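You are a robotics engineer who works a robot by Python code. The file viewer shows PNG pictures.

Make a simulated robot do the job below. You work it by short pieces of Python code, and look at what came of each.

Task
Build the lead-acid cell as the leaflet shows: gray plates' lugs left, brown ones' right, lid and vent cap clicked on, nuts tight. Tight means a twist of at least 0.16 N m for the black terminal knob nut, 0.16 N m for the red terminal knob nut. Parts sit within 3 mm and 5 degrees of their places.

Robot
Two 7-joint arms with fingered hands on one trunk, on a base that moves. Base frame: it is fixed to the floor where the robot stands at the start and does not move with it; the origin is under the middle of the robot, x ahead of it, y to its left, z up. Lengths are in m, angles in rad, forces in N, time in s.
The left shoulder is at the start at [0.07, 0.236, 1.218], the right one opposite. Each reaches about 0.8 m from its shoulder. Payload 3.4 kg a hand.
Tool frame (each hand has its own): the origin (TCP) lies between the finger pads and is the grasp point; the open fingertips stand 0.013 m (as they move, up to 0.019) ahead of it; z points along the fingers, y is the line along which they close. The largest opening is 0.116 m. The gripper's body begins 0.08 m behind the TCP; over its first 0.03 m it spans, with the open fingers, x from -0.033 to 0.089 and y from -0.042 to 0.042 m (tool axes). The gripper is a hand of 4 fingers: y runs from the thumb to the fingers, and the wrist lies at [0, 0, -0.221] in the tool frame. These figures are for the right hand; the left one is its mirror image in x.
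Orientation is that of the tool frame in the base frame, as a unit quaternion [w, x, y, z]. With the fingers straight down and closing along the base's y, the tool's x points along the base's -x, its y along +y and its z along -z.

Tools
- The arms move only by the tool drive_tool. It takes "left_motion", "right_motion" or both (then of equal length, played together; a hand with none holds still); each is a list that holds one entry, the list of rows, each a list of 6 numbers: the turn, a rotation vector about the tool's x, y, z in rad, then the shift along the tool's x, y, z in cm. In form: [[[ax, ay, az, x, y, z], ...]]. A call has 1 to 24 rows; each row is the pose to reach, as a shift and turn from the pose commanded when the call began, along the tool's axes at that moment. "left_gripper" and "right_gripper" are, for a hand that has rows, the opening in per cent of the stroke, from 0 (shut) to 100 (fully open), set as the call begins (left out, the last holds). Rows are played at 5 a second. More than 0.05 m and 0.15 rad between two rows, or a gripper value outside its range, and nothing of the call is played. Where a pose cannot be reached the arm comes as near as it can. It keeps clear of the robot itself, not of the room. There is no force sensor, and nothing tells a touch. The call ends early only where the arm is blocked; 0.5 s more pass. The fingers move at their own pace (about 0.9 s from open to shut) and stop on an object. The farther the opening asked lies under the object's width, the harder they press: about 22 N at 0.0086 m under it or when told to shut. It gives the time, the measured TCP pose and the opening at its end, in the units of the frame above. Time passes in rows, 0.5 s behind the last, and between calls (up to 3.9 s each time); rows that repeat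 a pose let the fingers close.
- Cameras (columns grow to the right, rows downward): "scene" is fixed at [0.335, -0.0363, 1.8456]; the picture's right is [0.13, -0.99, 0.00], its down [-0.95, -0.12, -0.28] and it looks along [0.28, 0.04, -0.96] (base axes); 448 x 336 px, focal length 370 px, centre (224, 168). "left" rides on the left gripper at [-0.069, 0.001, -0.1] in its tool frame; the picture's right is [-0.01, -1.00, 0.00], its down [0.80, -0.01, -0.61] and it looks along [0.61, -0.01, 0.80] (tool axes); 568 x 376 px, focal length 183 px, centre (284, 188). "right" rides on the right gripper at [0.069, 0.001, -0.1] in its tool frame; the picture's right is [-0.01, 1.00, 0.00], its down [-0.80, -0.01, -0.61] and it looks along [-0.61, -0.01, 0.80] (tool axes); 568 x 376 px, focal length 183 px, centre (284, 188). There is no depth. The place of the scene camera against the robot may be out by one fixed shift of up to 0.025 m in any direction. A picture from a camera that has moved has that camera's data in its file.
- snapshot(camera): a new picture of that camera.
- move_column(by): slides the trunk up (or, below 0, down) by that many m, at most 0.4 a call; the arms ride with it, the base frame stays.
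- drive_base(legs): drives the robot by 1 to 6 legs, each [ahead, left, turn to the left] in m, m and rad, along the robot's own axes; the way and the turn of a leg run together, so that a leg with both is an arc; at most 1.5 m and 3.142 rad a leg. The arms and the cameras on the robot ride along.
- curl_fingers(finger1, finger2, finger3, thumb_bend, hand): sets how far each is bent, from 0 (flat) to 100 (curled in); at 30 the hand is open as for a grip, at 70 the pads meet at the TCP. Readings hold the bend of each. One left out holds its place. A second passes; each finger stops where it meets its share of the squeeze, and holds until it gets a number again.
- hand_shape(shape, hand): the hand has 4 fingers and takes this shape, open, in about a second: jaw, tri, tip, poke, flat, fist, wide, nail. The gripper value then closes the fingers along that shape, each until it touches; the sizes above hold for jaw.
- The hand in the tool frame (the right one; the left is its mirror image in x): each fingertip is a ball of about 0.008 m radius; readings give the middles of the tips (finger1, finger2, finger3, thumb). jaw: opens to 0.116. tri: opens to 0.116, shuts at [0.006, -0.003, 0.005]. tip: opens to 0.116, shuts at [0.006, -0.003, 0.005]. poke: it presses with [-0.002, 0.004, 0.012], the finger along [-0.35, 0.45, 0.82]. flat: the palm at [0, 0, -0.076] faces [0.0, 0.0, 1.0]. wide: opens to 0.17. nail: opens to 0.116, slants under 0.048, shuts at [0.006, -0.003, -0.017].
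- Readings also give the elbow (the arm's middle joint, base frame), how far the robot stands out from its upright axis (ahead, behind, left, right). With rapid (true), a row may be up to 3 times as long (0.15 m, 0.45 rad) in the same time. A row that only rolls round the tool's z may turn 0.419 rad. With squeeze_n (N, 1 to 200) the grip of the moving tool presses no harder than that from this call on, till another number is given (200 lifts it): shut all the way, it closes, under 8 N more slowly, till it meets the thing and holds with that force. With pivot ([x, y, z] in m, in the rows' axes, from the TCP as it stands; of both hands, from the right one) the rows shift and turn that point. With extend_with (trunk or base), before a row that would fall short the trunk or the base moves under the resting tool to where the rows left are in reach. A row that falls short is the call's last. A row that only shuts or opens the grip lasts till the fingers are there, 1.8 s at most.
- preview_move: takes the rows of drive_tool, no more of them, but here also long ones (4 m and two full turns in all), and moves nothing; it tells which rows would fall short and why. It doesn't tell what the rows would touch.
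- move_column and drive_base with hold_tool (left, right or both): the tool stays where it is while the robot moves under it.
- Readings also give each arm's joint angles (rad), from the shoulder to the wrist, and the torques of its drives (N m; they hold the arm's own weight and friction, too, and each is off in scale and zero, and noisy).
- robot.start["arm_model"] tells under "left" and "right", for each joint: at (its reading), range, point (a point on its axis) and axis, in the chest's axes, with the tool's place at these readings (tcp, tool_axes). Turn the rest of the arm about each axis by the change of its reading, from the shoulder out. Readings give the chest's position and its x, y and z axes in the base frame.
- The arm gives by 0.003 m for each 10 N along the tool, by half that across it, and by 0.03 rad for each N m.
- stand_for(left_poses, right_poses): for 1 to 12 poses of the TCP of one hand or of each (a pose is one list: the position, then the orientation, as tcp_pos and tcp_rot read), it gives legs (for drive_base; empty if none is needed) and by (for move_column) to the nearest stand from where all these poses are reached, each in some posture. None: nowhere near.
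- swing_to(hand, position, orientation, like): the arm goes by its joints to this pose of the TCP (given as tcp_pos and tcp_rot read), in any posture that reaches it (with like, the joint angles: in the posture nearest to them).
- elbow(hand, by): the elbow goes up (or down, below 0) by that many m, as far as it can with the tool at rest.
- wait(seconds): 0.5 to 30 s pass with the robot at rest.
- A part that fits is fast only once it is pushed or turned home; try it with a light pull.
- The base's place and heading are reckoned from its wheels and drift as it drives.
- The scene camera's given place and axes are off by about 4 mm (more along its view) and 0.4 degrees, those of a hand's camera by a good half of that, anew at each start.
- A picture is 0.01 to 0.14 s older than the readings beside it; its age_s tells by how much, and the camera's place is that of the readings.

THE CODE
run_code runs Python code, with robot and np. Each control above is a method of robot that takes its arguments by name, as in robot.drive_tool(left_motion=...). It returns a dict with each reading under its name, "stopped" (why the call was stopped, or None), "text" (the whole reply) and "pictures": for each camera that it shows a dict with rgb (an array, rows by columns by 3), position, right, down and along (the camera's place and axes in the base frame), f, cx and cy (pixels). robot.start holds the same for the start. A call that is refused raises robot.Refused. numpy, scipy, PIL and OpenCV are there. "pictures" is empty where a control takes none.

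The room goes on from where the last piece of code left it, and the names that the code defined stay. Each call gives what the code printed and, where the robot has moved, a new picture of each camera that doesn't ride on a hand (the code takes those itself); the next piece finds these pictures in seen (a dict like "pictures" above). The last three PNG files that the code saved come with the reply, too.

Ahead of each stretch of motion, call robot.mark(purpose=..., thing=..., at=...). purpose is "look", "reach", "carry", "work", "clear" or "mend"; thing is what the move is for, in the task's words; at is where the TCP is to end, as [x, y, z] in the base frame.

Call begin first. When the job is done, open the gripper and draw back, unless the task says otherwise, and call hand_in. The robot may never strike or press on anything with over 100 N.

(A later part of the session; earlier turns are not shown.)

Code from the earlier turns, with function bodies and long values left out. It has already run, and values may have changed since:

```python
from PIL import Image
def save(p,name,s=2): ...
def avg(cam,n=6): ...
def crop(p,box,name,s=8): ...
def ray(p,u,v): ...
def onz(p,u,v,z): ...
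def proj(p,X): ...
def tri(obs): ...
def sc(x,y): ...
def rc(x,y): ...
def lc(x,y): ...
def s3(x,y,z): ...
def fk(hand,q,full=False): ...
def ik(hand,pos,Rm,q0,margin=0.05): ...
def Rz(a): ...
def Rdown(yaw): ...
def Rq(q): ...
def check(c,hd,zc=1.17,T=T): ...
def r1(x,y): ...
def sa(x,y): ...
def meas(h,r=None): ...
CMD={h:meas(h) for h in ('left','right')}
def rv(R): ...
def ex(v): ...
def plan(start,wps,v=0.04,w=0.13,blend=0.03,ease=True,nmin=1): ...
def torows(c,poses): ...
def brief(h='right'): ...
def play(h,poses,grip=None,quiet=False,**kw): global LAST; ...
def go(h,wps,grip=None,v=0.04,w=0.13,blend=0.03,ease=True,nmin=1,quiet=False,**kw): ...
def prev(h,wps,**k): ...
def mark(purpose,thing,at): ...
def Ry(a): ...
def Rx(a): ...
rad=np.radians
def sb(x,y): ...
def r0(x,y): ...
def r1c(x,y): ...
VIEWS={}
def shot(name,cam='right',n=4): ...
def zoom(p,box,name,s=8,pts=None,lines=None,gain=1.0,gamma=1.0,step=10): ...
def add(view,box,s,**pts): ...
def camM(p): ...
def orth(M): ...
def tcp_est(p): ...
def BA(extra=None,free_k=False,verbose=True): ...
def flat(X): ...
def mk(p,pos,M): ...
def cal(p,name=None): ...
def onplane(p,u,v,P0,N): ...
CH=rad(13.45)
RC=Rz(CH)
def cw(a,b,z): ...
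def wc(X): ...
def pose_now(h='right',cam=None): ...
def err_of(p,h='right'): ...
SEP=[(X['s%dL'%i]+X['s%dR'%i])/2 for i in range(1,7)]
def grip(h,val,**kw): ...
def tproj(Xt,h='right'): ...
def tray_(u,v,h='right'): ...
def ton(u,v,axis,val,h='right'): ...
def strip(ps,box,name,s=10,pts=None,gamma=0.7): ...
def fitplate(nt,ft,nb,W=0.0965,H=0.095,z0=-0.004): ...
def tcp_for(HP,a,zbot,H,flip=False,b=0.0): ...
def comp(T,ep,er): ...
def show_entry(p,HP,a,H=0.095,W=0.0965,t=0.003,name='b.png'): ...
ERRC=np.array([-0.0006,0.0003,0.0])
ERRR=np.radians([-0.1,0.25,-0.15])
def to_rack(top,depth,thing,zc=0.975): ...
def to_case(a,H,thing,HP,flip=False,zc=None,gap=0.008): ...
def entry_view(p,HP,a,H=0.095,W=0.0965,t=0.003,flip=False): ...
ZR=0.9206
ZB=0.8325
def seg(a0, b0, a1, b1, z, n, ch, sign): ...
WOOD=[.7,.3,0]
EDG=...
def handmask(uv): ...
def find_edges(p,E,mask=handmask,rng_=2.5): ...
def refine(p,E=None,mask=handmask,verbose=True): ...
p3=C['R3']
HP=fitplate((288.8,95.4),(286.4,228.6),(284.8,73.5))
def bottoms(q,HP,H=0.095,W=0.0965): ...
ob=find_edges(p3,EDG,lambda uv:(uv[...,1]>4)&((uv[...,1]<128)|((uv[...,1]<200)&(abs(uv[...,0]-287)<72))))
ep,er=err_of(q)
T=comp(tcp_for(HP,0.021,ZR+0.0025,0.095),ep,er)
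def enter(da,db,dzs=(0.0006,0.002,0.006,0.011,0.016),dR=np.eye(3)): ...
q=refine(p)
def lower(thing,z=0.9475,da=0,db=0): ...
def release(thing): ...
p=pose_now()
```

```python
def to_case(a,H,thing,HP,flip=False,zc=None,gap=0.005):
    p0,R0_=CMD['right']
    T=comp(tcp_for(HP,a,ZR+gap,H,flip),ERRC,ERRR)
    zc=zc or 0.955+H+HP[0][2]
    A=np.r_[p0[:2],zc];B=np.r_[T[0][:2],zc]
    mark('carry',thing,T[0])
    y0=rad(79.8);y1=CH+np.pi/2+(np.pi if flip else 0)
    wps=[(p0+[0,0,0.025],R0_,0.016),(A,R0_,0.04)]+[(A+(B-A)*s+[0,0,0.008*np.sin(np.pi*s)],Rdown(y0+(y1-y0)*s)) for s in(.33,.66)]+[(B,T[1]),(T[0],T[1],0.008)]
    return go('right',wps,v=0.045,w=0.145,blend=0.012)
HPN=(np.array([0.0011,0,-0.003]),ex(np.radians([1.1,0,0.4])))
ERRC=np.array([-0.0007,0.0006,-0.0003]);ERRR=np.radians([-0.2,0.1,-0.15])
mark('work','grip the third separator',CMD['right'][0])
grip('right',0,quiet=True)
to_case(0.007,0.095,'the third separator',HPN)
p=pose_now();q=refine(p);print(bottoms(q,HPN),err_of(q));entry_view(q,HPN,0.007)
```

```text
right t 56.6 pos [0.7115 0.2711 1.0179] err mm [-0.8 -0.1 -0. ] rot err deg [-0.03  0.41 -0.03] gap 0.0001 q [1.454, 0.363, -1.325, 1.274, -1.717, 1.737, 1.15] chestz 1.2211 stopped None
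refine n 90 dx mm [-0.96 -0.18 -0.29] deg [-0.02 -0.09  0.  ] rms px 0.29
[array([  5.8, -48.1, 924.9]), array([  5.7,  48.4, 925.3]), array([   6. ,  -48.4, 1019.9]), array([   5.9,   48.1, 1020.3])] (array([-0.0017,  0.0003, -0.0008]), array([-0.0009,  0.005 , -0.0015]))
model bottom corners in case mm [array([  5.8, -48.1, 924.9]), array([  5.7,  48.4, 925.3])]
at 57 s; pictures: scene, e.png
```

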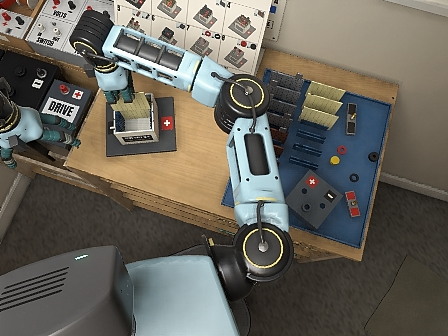

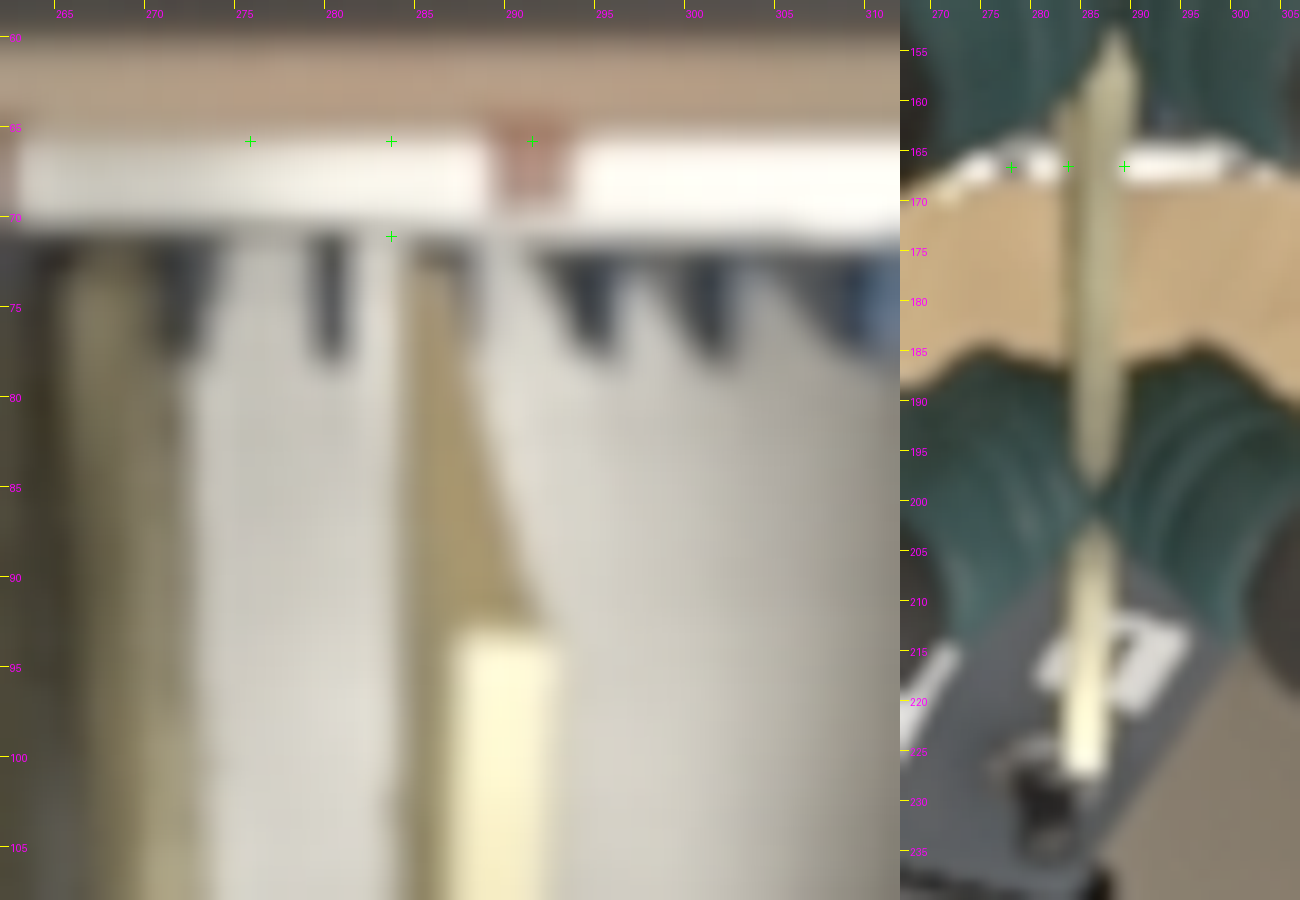

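```python
def correct_enter(q,HP,a,H,thing,flip=False,db=0.0,depths=(-0.0035,-0.002,0.002,0.007,0.013)):
    ep,er=err_of(q)
    poses=[comp(tcp_for(HP,a,ZR-d,H,flip,b=db),ep,er) for d in depths]
    print('shift mm',np.round(RC.T@(poses[0][0]-CMD['right'][0])*1e3,1),'turn',np.round(np.degrees(RC.T@rv(poses[0][1]@CMD['right'][1].T)),2))
    mark('carry',thing,poses[-1][0])
    return play('right',poses)
HP=fitplate((290.0,93.2),(285.3,227.4),(285.7,72.3),z0=-0.003);print(bottoms(q,HP))
correct_enter(q,HP,0.007,0.095,'the third separator',db=0.0001)
p=pose_now();q=refine(p);print(bottoms(q,HP),err_of(q));entry_view(q,HP,0.007)
```

```text
plate top mm [ 1.46 -0.32 -2.56] rot deg [1.23 0.03 1.55] bottom [ 1.54 -2.36 92.42] res [ 0.  -0.  -0.   0.   0.  -0.   0.2  0.1]
[array([  5.3, -48.5, 924.5]), array([  7.2,  48. , 924.8]), array([   5.4,  -48.7, 1019.5]), array([   7.2,   47.8, 1019.8])]
shift mm [ 0.7  0.6 -0.5] turn [-0.15 -0.02  1.09]
right t 58.2 pos [0.7112 0.2718 1.0002] err mm [-1.6 -0.1 -0.7] rot err deg [0.   0.12 0.03] gap 0.0001 q [1.429, 0.363, -1.342, 1.274, -1.737, 1.707, 1.126] chestz 1.2211 stopped None
refine n 87 dx mm [-0.52 -0.25 -0.1 ] deg [-0.06 -0.03  0.05] rms px 0.27
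[array([  7.6, -48.4, 907.8]), array([  7.3,  48.1, 907.7]), array([   7.2,  -48.3, 1002.8]), array([   6.9,   48.2, 1002.7])] (array([-0.0016,  0.0001, -0.0006]), array([-0.0012,  0.0012,  0.0014]))
model bottom corners in case mm [array([  7.6, -48.4, 907.8]), array([  7.3,  48.1, 907.7])]
at 58 s; pictures: scene, e.png
```

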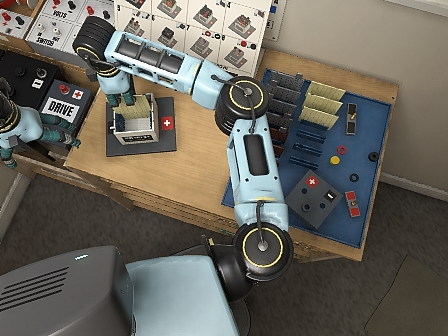

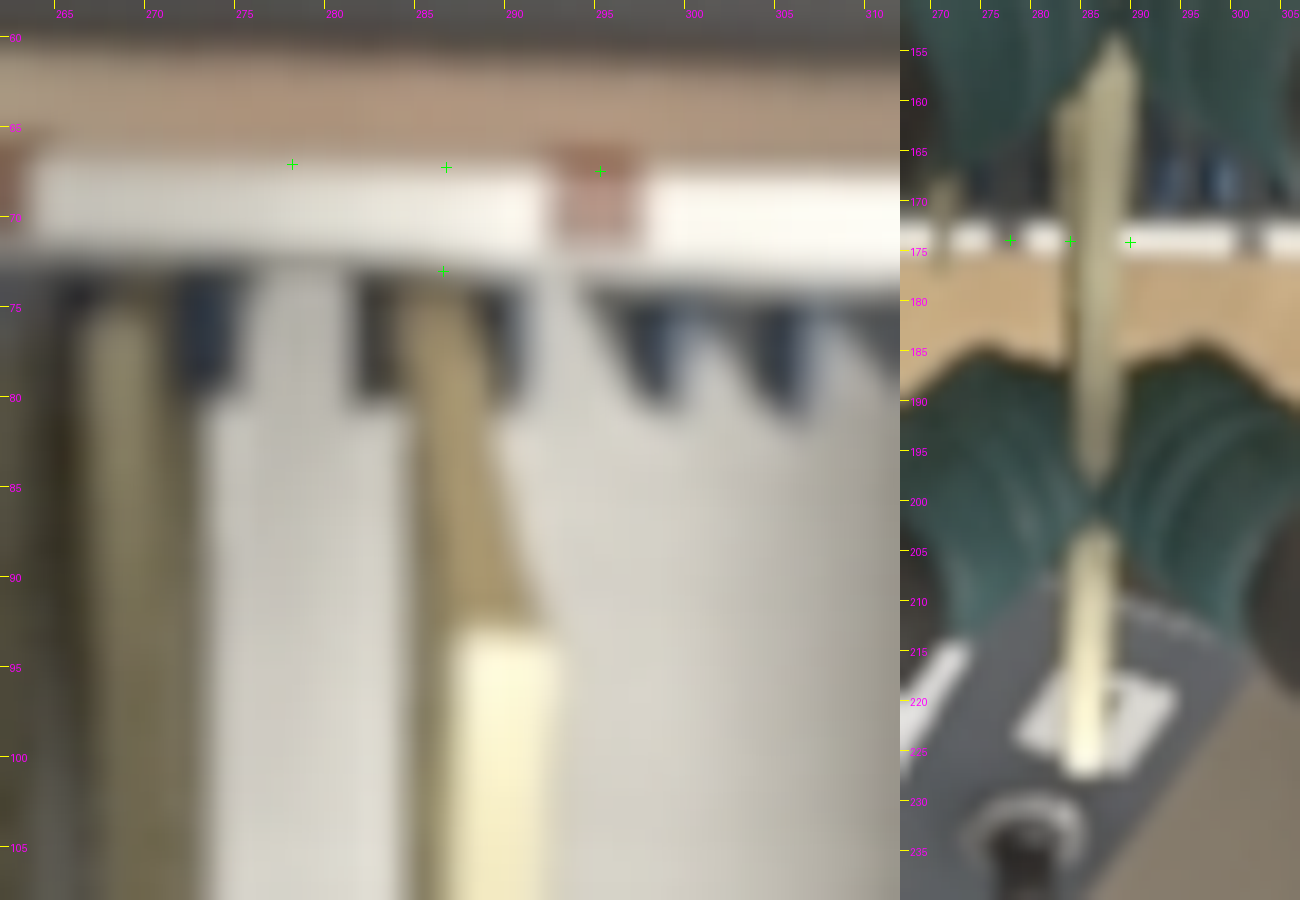

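```python
def cycle(prev_thing,top,depth,thing,a,H,HPn,flip=False,zrel=0.9475,da=0.0,db=0.0,zc=0.975):
    global p,q,prel,pgr
    if not lower(prev_thing,z=zrel,da=da,db=db):return
    if not release(prev_thing):return
    prel=pose_now()
    if not to_rack(top,depth,thing,zc=zc):return
    pgr=pose_now();e=pgr['te'][0]-(top-[0,0,depth]);print('grasp off mm',np.round(e*1e3,1))
    o=Image.new('RGB',(1136,376));o.paste(Image.fromarray(prel['rgb'].astype(np.uint8)),(0,0));o.paste(Image.fromarray(pgr['rgb'].astype(np.uint8)),(568,0));o.resize((1590,526),Image.BICUBIC).save('a.png')
    if np.abs(e).max()>0.003: print('too far off');return
    mark('work','grip '+thing,CMD['right'][0])
    if not grip('right',0,quiet=True):return
    if not to_case(a,H,thing,HPn,flip=flip):return
    p=pose_now();q=refine(p);print(bottoms(q,HPn,H),err_of(q));entry_view(q,HPn,a,H,flip=flip)
ERRC=np.array([-0.0012,0.0004,-0.0005])
HPN=(np.array([0.0011,0,-0.0045]),ex(np.radians([1.1,0,0.6])))
cycle('the third separator',SEP[3],0.004,'the fourth separator',-0.007,0.095,HPN)
```

```text
right t 59.9 pos [0.7116 0.2725 0.9486] err mm [-1.2  0.6  1.1] rot err deg [-0.09  0.19  0.03] gap 0.0001 q [1.349, 0.36, -1.386, 1.251, -1.785, 1.613, 1.11] chestz 1.2211 stopped None
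right t 66.2 pos [ 0.7803 -0.2286  0.9166] err mm [-0.6  1.7 -0.4] rot err deg [-0.08  0.05 -0.19] gap 0.0229 q [1.075, 1.679, -1.353, 1.6, -1.527, 1.29, 0.609] chestz 1.2155 stopped None
grasp off mm [-0.1  1.6 -0.3]
right t 73.2 pos [0.699  0.268  1.0168] err mm [-0.1 -0.1  0.2] rot err deg [-0.15  0.07  0.02] gap 0.0 q [1.452, 0.382, -1.321, 1.346, -1.712, 1.749, 1.196] chestz 1.2156 stopped None
refine n 90 dx mm [-1.68  0.36 -0.69] deg [-0.03 -0.    0.04] rms px 0.18
[array([ -6.7, -47.5, 925.6]), array([ -7.1,  49. , 925.6]), array([  -6.8,  -47.5, 1020.6]), array([  -7.1,   49. , 1020.6])] (array([-0.0014,  0.0012, -0.0005]), array([-0.0037,  0.001 ,  0.0009]))
model bottom corners in case mm [array([ -6.7, -47.5, 925.6]), array([ -7.1,  49. , 925.6])]
at 73 s; pictures: scene, a.png, e.png
```

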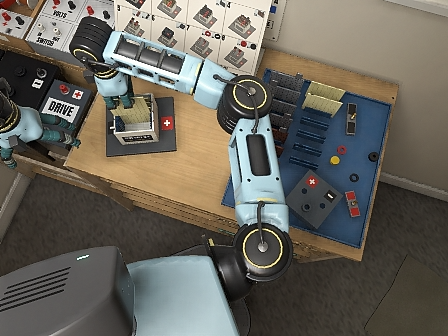

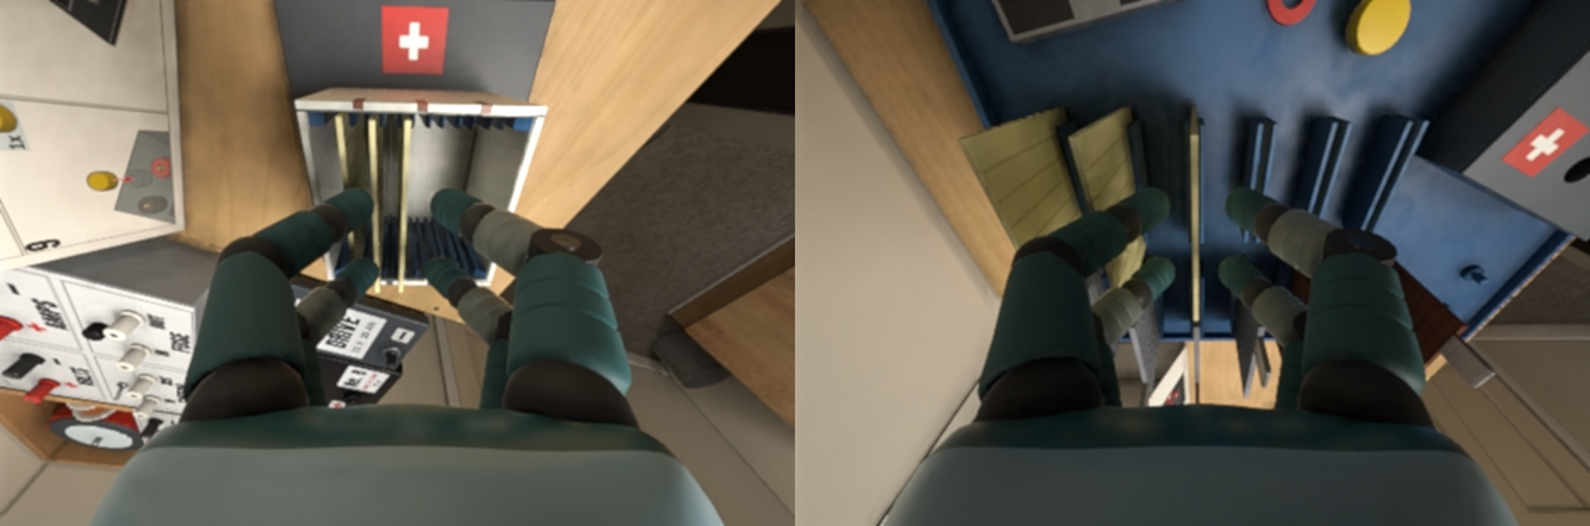

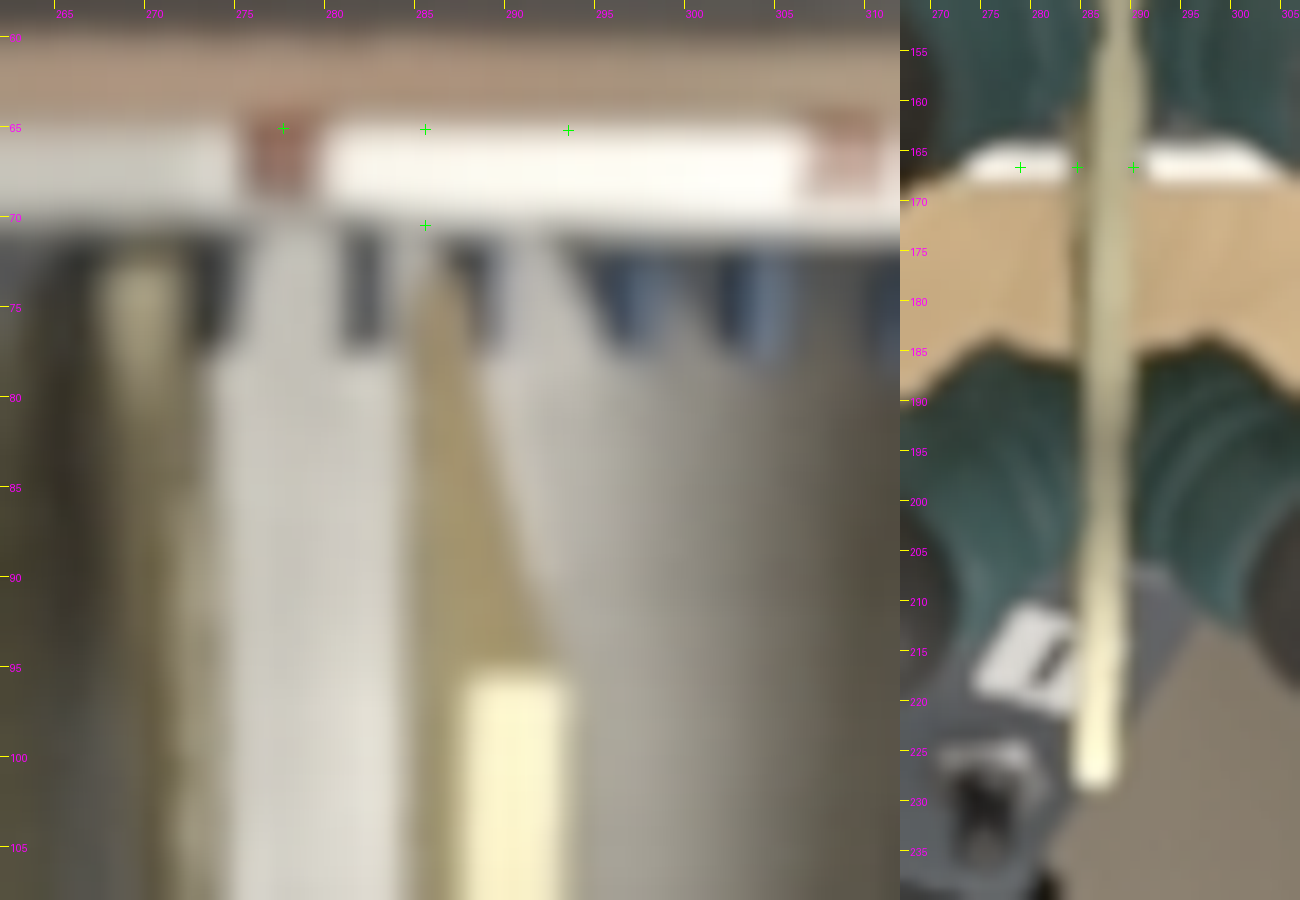

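```python
HP=fitplate((290.5,95.6),(286.4,228.7),(286.4,72.8),z0=-0.0042);print(bottoms(q,HP))
correct_enter(q,HP,-0.007,0.095,'the fourth separator',db=0.0003)
p=pose_now();q=refine(p);print(bottoms(q,HP),err_of(q));entry_view(q,HP,-0.007)
```

```text
plate top mm [ 0.63  0.23 -3.44] rot deg [0.99 0.33 1.17] bottom [ 1.19 -1.41 91.54] res [ 0.  -0.1 -0.   0.1  0.   0.2  0.4  0.6]
[array([ -7.6, -47.6, 924.8]), array([ -7. ,  48.9, 924.2]), array([  -7.5,  -47. , 1019.8]), array([  -6.9,   49.5, 1019.2])]
shift mm [ 0.2 -0.9 -0.4] turn [ 0.36 -0.07  0.36]
right t 74.6 pos [0.6965 0.2673 1.0006] err mm [-3.1  0.   0.9] rot err deg [-0.28  0.16  0.23] gap 0.0 q [1.422, 0.398, -1.332, 1.363, -1.726, 1.714, 1.185] chestz 1.2156 stopped None
refine n 87 dx mm [ 0.19  1.05 -0.69] deg [ 0.05  0.06 -0.03] rms px 0.36
[array([ -7.6, -48.3, 907.9]), array([ -7.9,  48.2, 908.1]), array([  -7.4,  -48.5, 1002.9]), array([  -7.6,   48. , 1003.1])] (array([-0.0017,  0.0005, -0.0001]), array([-0.0022,  0.0037,  0.0037]))
model bottom corners in case mm [array([ -7.6, -48.3, 907.9]), array([ -7.9,  48.2, 908.1])]
at 75 s; pictures: scene, e.png
```

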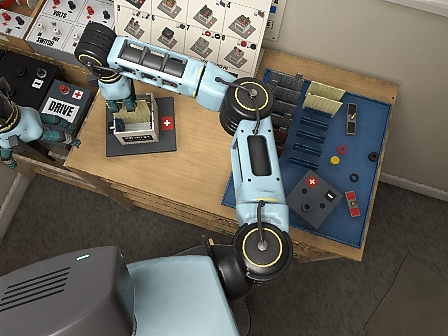

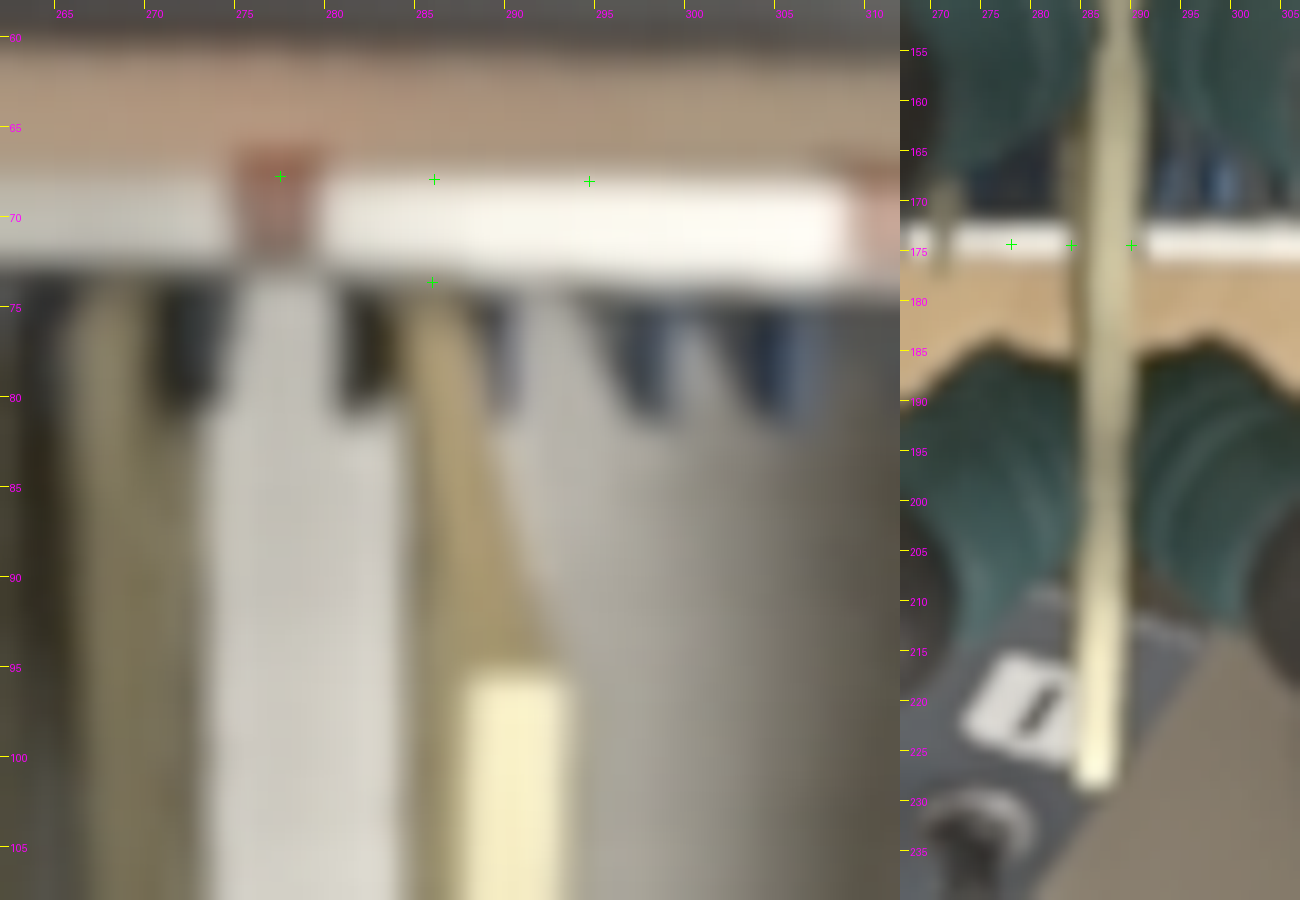

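```python
ERRC=np.array([-0.0014,0.0006,-0.0005]);ERRK=np.array([-0.0005,0.0006,0.0003])
HPN=(np.array([0.0007,0,-0.0038]),ex(np.radians([1.1,0.1,1.0])))
cycle('the fourth separator',SEP[4],0.004,'the fifth separator',-0.021,0.095,HPN,da=0.0004)
```

```text
right t 76.3 pos [0.6981 0.2678 0.948 ] err mm [-1.9  0.5  0.5] rot err deg [-0.21  0.25  0.14] gap 0.0 q [1.342, 0.401, -1.377, 1.349, -1.78, 1.62, 1.171] chestz 1.2156 stopped None
right t 82.9 pos [ 0.8209 -0.2375  0.9168] err mm [-1.5  1.  -0.6] rot err deg [-0.16 -0.02  0.22] gap 0.0237 q [1.051, 1.539, -1.271, 1.37, -1.545, 1.347, 0.506] chestz 1.2173 stopped None
grasp off mm [-0.5 -0.2 -0.2]
right t 89.8 pos [0.685  0.2652 1.0172] err mm [-0.8  0.9 -0.1] rot err deg [-0.19  0.29 -0.06] gap 0.0002 q [1.47, 0.414, -1.363, 1.415, -1.669, 1.723, 1.236] chestz 1.219 stopped None
refine n 89 dx mm [-0.54 -0.35  0.22] deg [-0.03  0.09  0.02] rms px 0.19
[array([-20.5, -47.8, 925.4]), array([-20.7,  48.7, 925.6]), array([ -20. ,  -47.9, 1020.4]), array([ -20.3,   48.6, 1020.6])] (array([-0.0007,  0.0011, -0.0006]), array([-0.0034,  0.0066, -0.0001]))
model bottom corners in case mm [array([-20.5, -47.8, 925.4]), array([-20.7,  48.7, 925.6])]
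at 90 s; pictures: scene, a.png, e.png
```

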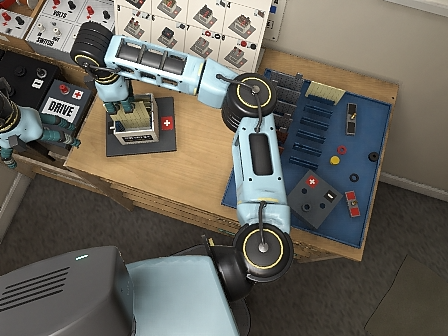

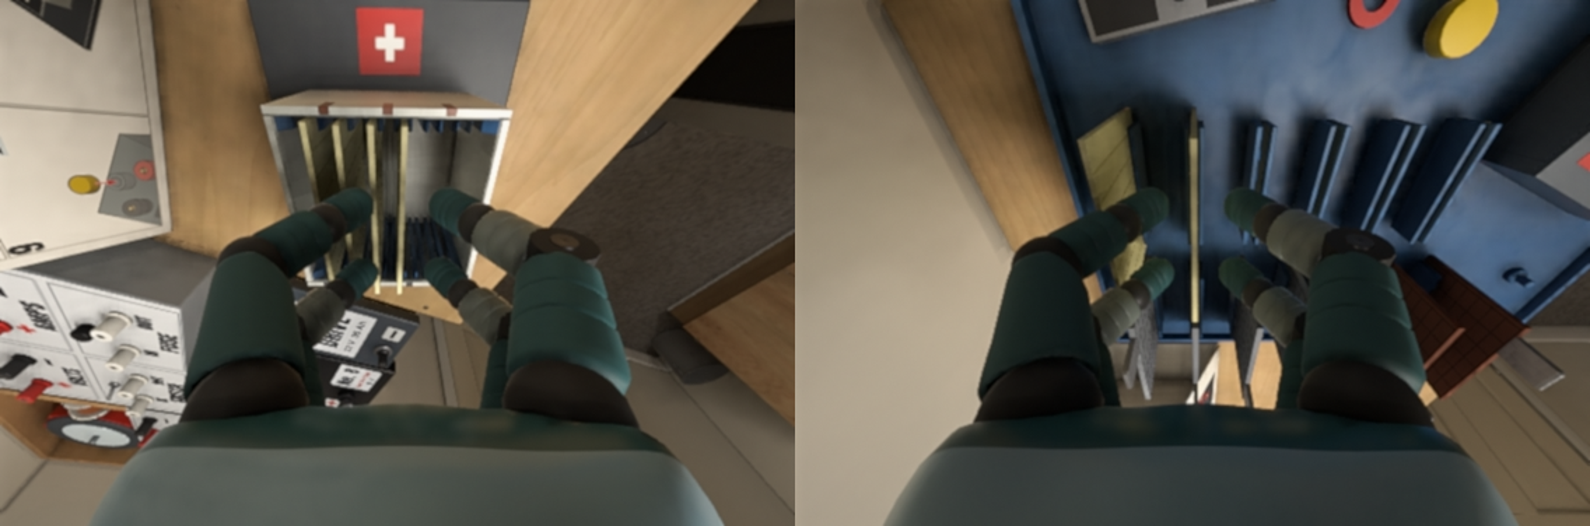

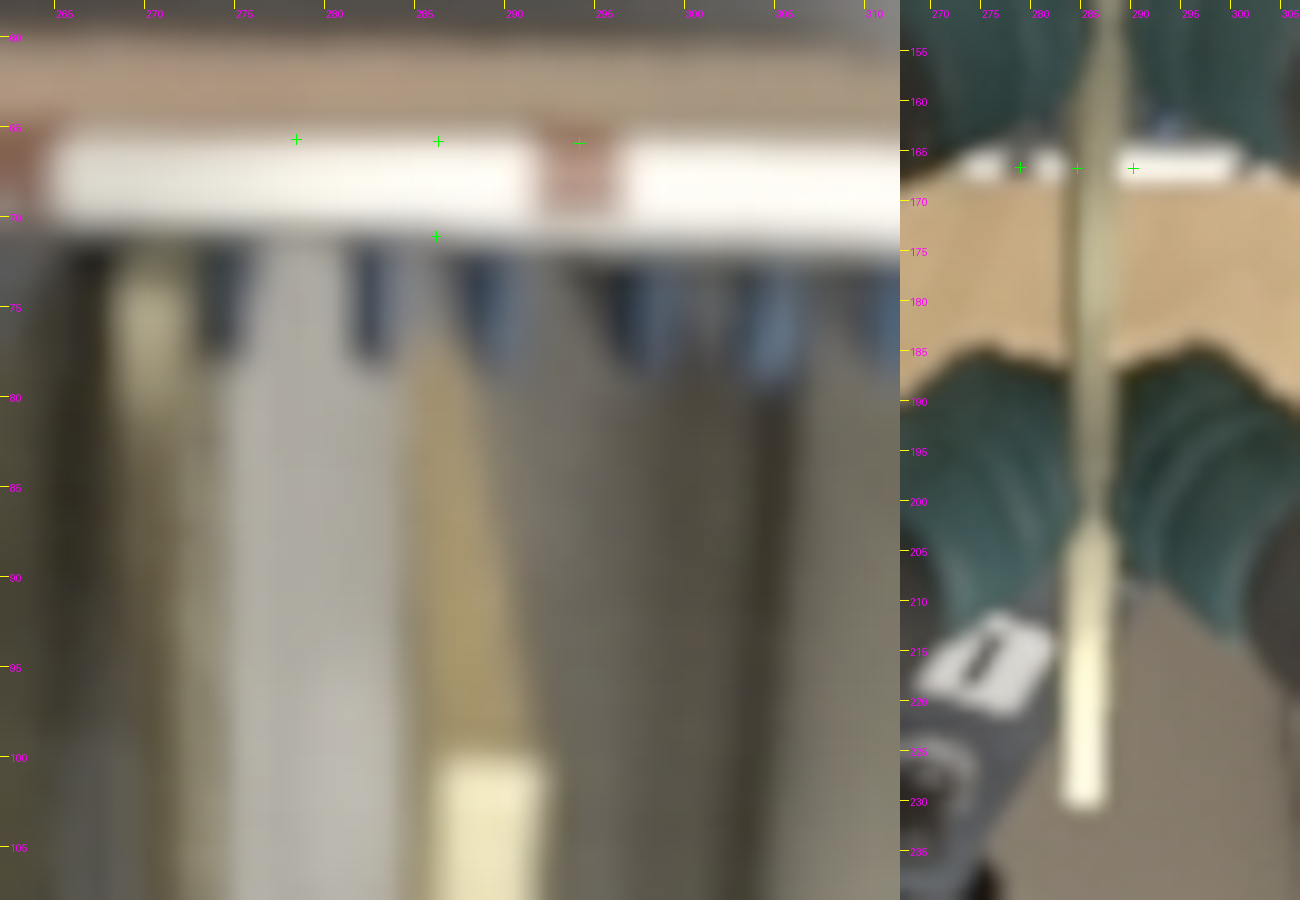

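```python
HP=fitplate((289.4,100.1),(285.4,230.8),(286.2,76.3),z0=-0.004);print(bottoms(q,HP))
correct_enter(q,HP,-0.021,0.095,'the fifth separator',db=0.0002,depths=(-0.004,-0.003,-0.0015,0.002,0.007,0.013))
p=pose_now();q=refine(p);print(bottoms(q,HP),err_of(q));entry_view(q,HP,-0.021)
```

```text
plate top mm [-1.38 -0.43 -3.59] rot deg [ 0.79 -0.03  1.35] bottom [-1.4  -1.74 91.4 ] res [-0.   0.  -0.   0.   0.  -0.   0.2 -0. ]
[array([-20.9, -45.5, 925.1]), array([-20.5,  51. , 925.5]), array([ -19.9,  -45.8, 1020.1]), array([ -19.6,   50.7, 1020.5])]
shift mm [-1.2 -2.2 -0.7] turn [-0.19 -0.57  0.21]
right t 91.5 pos [0.6854 0.2626 1.0003] err mm [0.2 0.8 0.7] rot err deg [ 0.03  0.18 -0.01] gap 0.0002 q [1.442, 0.433, -1.382, 1.447, -1.698, 1.689, 1.244] chestz 1.219 stopped None
refine n 85 dx mm [-0.9  -0.43 -0.37] deg [-0.02  0.08 -0.04] rms px 0.24
[array([-21. , -48.7, 907.8]), array([-20.8,  47.8, 908.1]), array([ -21.2,  -49. , 1002.8]), array([ -21.1,   47.5, 1003.1])] (array([-0.0006,  0.0002, -0.0002]), array([ 0.0004,  0.0044, -0.0018]))
model bottom corners in case mm [array([-21. , -48.7, 907.8]), array([-20.8,  47.8, 908.1])]
at 91 s; pictures: scene, e.png
```

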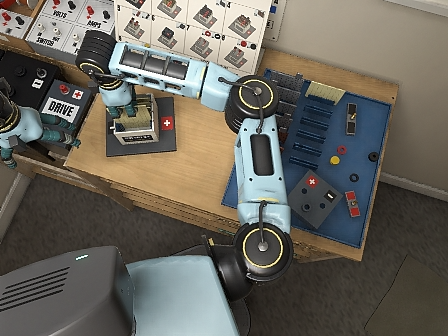

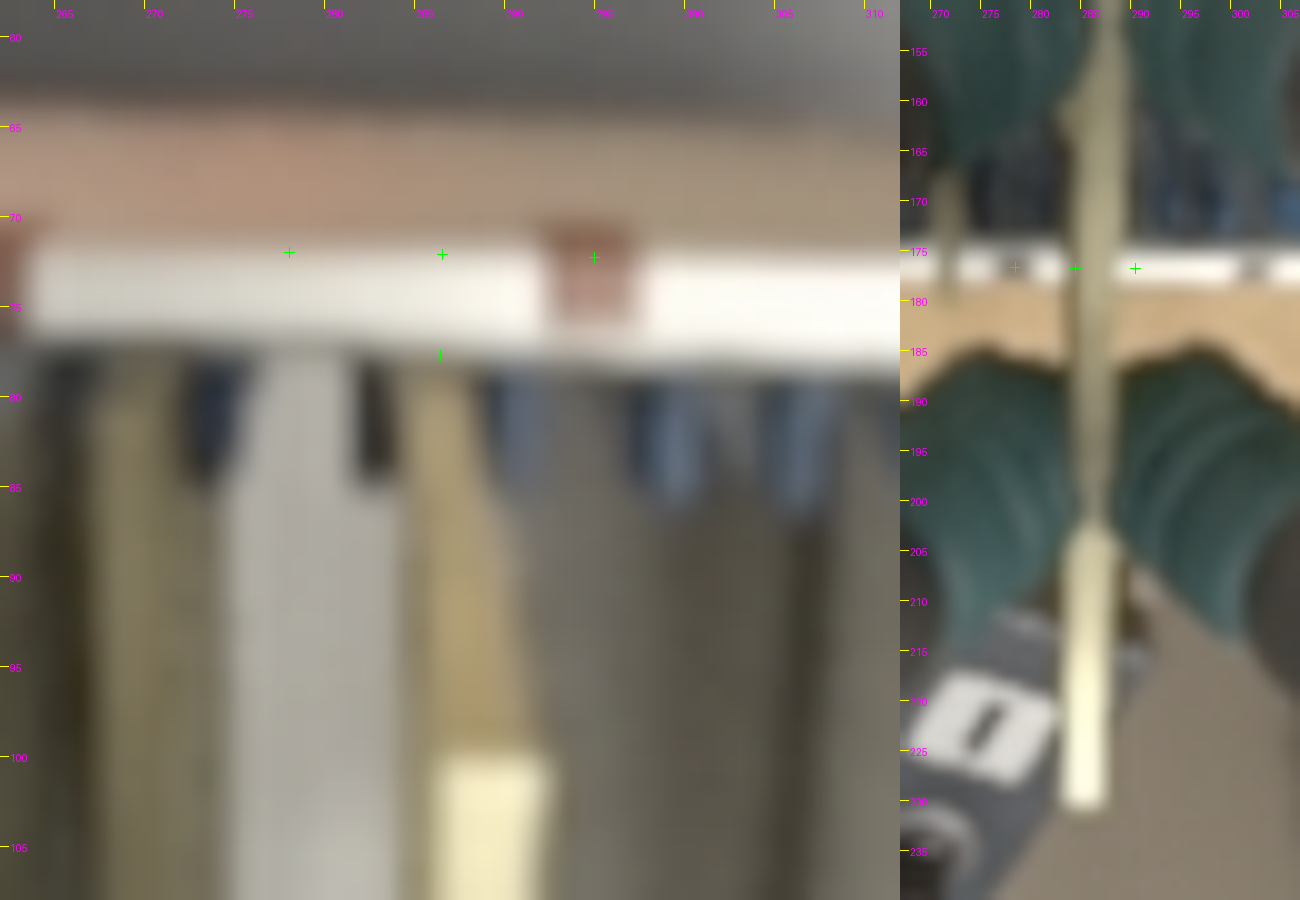

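```python
ERRC=np.array([-0.001,0.0006,-0.0005])
HPN=(np.array([0.0,0,-0.0038]),ex(np.radians([1.0,0.1,1.2])))
cycle('the fifth separator',SEP[5],0.004,'the sixth separator',-0.035,0.095,HPN,db=0.0004)
```

```text
right t 93.1 pos [0.6849 0.2623 0.9475] err mm [-0.2  0.1  0. ] rot err deg [ 0.03  0.18 -0.01] gap 0.0002 q [1.36, 0.433, -1.431, 1.433, -1.759, 1.595, 1.234] chestz 1.219 stopped None
right t 99.8 pos [ 0.8604 -0.2466  0.919 ] err mm [-1.  -1.5  1.8] rot err deg [-0.09 -0.11  0.22] gap 0.0222 q [1.129, 1.381, -1.281, 1.098, -1.576, 1.396, 0.387] chestz 1.2185 stopped None
grasp off mm [-0.2 -1.3  1.5]
right t 106.5 pos [0.6692 0.2612 1.0181] err mm [-2.8  0.9  0.8] rot err deg [-0.2   0.23 -0.1 ] gap 0.0 q [1.456, 0.435, -1.349, 1.496, -1.674, 1.737, 1.292] chestz 1.219 stopped None
refine n 88 dx mm [-0.57 -0.03 -0.09] deg [ 0.    0.06 -0.  ] rms px 0.18
[array([-36.5, -47.5, 926.4]), array([-36.6,  49. , 926.5]), array([ -36.2,  -47.6, 1021.4]), array([ -36.3,   48.9, 1021.5])] (array([-0.0024,  0.0009,  0.0004]), array([-0.0031,  0.005 , -0.0011]))
model bottom corners in case mm [array([-36.5, -47.5, 926.4]), array([-36.6,  49. , 926.5])]
at 107 s; pictures: scene, a.png, e.png
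```

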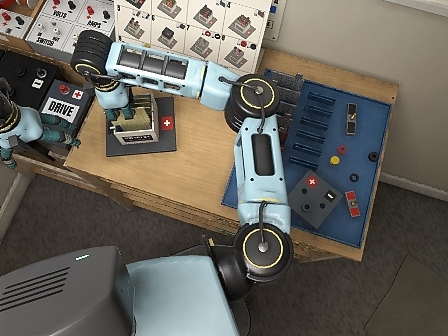

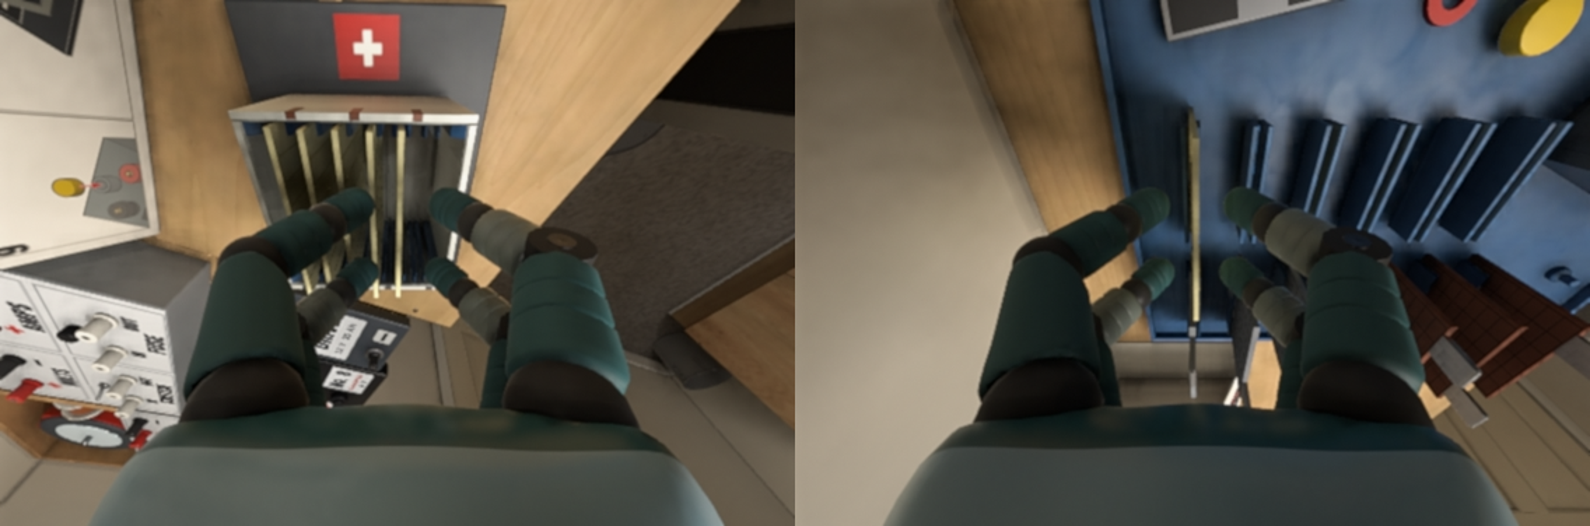

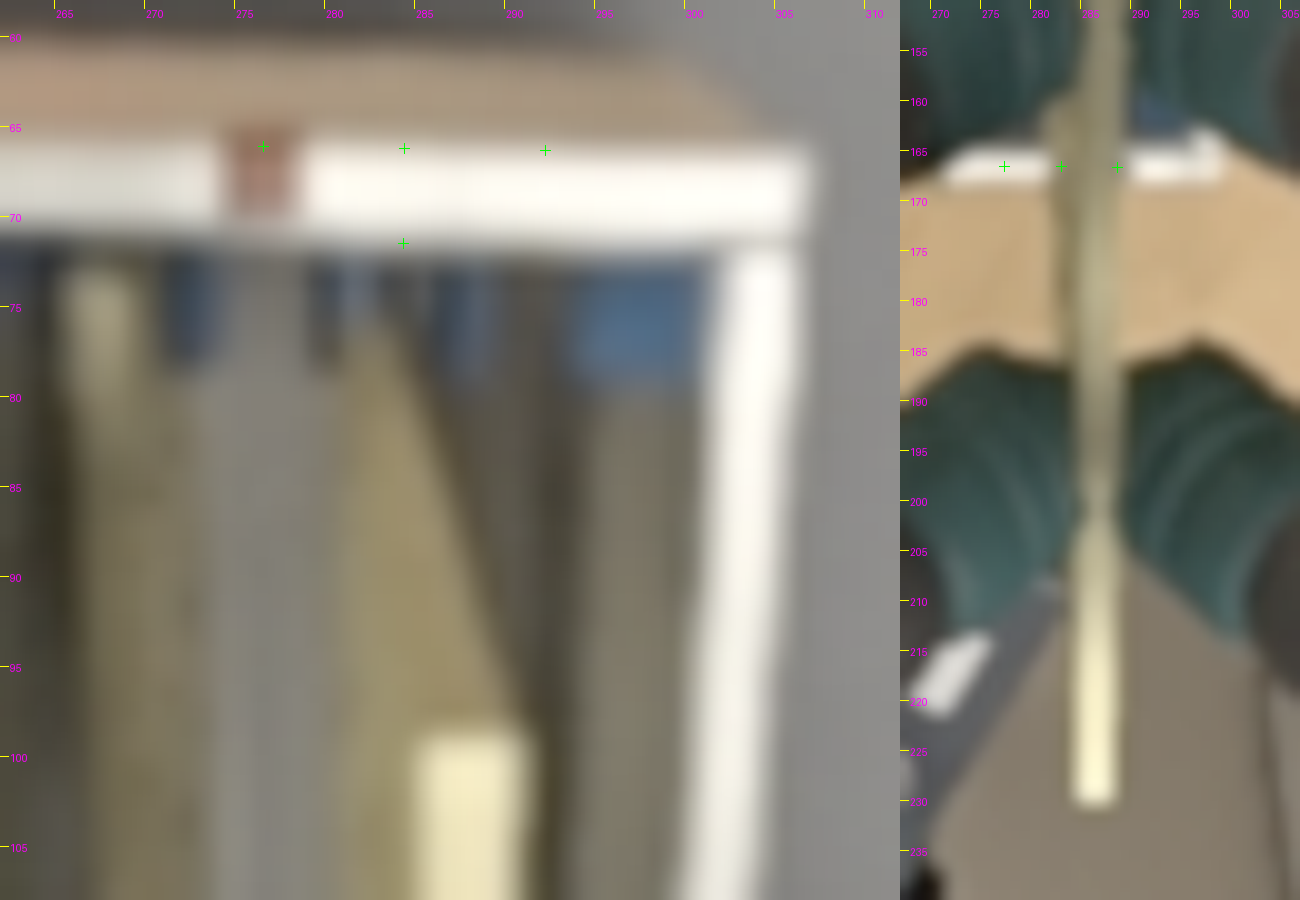

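```python
HP=fitplate((288.2,98.8),(286.4,230.4),(282.9,75.7),z0=-0.0035);print(bottoms(q,HP))
correct_enter(q,HP,-0.0352,0.095,'the sixth separator',db=0.0004,depths=(-0.0045,-0.003,-0.0015,0.002,0.007,0.013))
p=pose_now();q=refine(p);print(bottoms(q,HP),err_of(q));entry_view(q,HP,-0.035)
```

```text
plate top mm [-0.82 -0.32 -3.57] rot deg [ 2.22 -0.08  0.53] bottom [-0.93 -4.   91.35] res [-0.   0.   0.  -0.  -0.  -0.  -0.  -0.1]
[array([-33.6, -46.3, 926. ]), array([-34.9,  50.2, 926.5]), array([ -35.3,  -46.8, 1021. ]), array([ -36.6,   49.7, 1021.4])]
shift mm [ 0.7 -1.1 -1.1] turn [-0.26  1.05 -0.75]
right t 108.3 pos [0.6708 0.2594 0.9976] err mm [-2.1 -0.1 -1.1] rot err deg [-0.2  -0.05  0.18] gap 0.0 q [1.426, 0.435, -1.367, 1.48, -1.688, 1.712, 1.286] chestz 1.219 stopped None
refine n 86 dx mm [-0.43 -0.07  0.22] deg [-0.    0.09 -0.05] rms px 0.22
[array([-34.2, -49. , 907.2]), array([-34.4,  47.5, 906.9]), array([ -34.6,  -48.7, 1002.2]), array([ -34.8,   47.8, 1001.9])] (array([-0.0017,  0.0002, -0.0002]), array([-0.0051, -0.0001,  0.0009]))
model bottom corners in case mm [array([-34.2, -49. , 907.2]), array([-34.4,  47.5, 906.9])]
at 108 s; pictures: scene, e.png
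```

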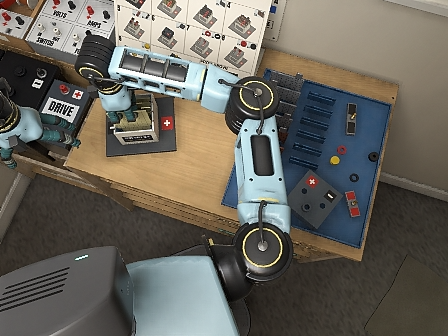

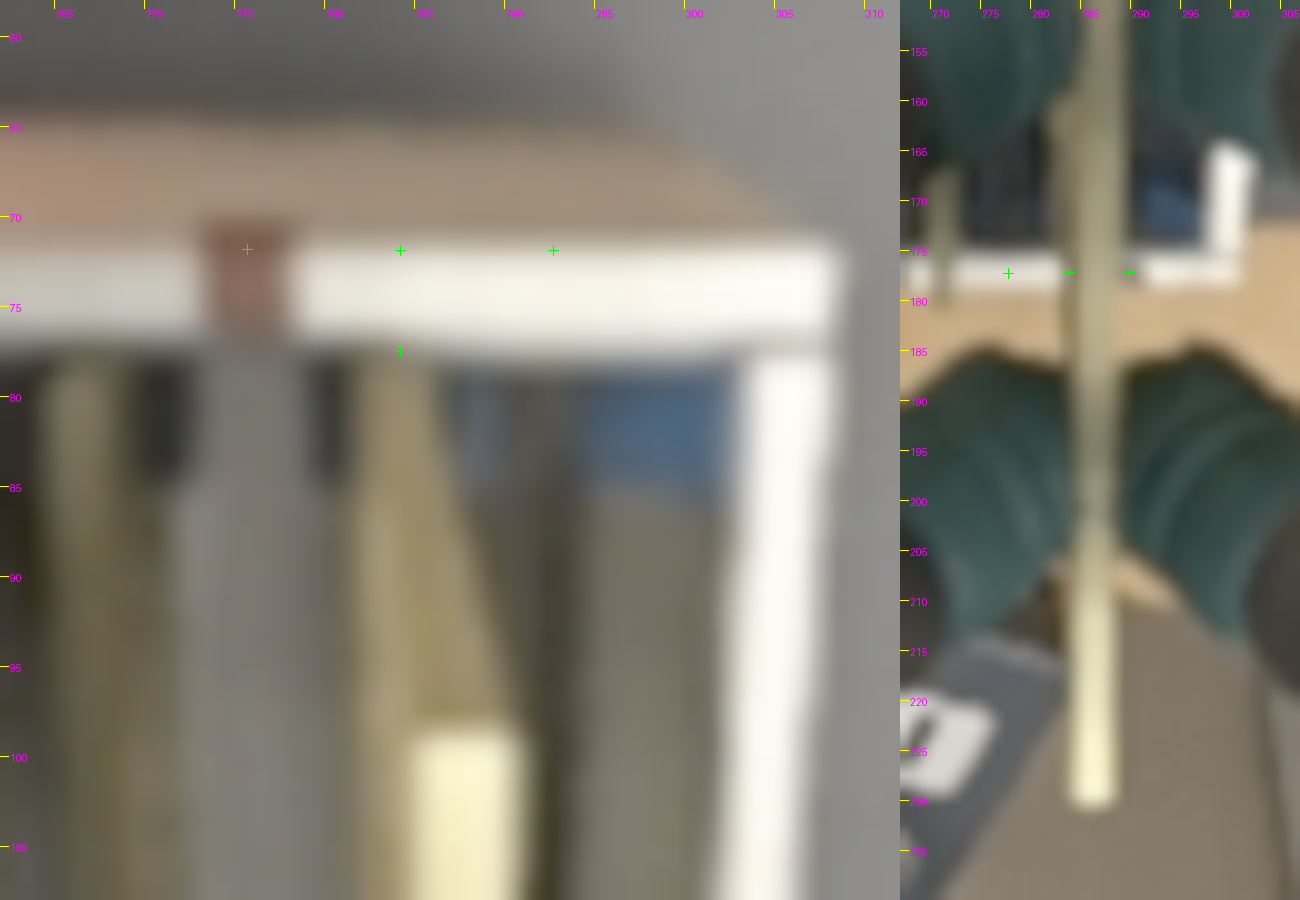

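```python
lower('the sixth separator',db=0.0005)
release('the sixth separator')
prel=pose_now();save(prel,'a.png',2.5)
print('gap22',[np.round(ton(x/2.5,y/2.5,0,0.019)*1000,1) for x,y in [(795,362),(845,398),(900,435),(1000,475),(1010,700),(640,362),(590,398),(455,480),(440,700)]])
print('shut',[np.round(ton(x/2.5,y/2.5,0,0.019)*1000,1) for x,y in [(745,365),(790,398),(935,465),(685,365),(640,398),(510,470)]])
print('PIP disc',np.round(ton(1003/2.5,433/2.5,0,0.031)*1000,1),np.round(ton(1068/2.5,448/2.5,0,0.031)*1000,1))
zoom(VIEWS['R5'],(130,120,460,310),'b.png',4.5,gamma=.6,pts=tproj([[.019,y,z] for y in(.02,.03,.04,.05,.06) for z in(0,-.01,-.02,-.03,-.04)]))
```

```text
right t 110.0 pos [0.6712 0.2606 0.948 ] err mm [-1.6  0.7  0.5] rot err deg [-0.2  -0.05  0.18] gap 0.0 q [1.347, 0.436, -1.415, 1.466, -1.751, 1.621, 1.272] chestz 1.219 stopped None
gap22 [array([19. , 18.9,  7.1]), array([ 19. ,  27. , -11.5]), array([ 19. ,  34.1, -26.2]), array([ 19. ,  46.9, -38.6]), array([ 19. ,  29.3, -76.3]), array([ 19. , -19.7,   7.5]), array([ 19. , -28.2, -11.1]), array([ 19. , -44.8, -39.7]), array([ 19. , -29.7, -76.5])]
shut [array([19. ,  6.4,  5.5]), array([ 19. ,  15.2, -11.4]), array([ 19. ,  37.1, -35.7]), array([19. , -8.3,  5.6]), array([ 19. , -17.3, -11.2]), array([ 19. , -36.5, -36.9])]
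PIP disc [ 31.   40.1 -44.2] [ 31.  47. -48.]
at 112 s; pictures: scene, a.png, b.png
```

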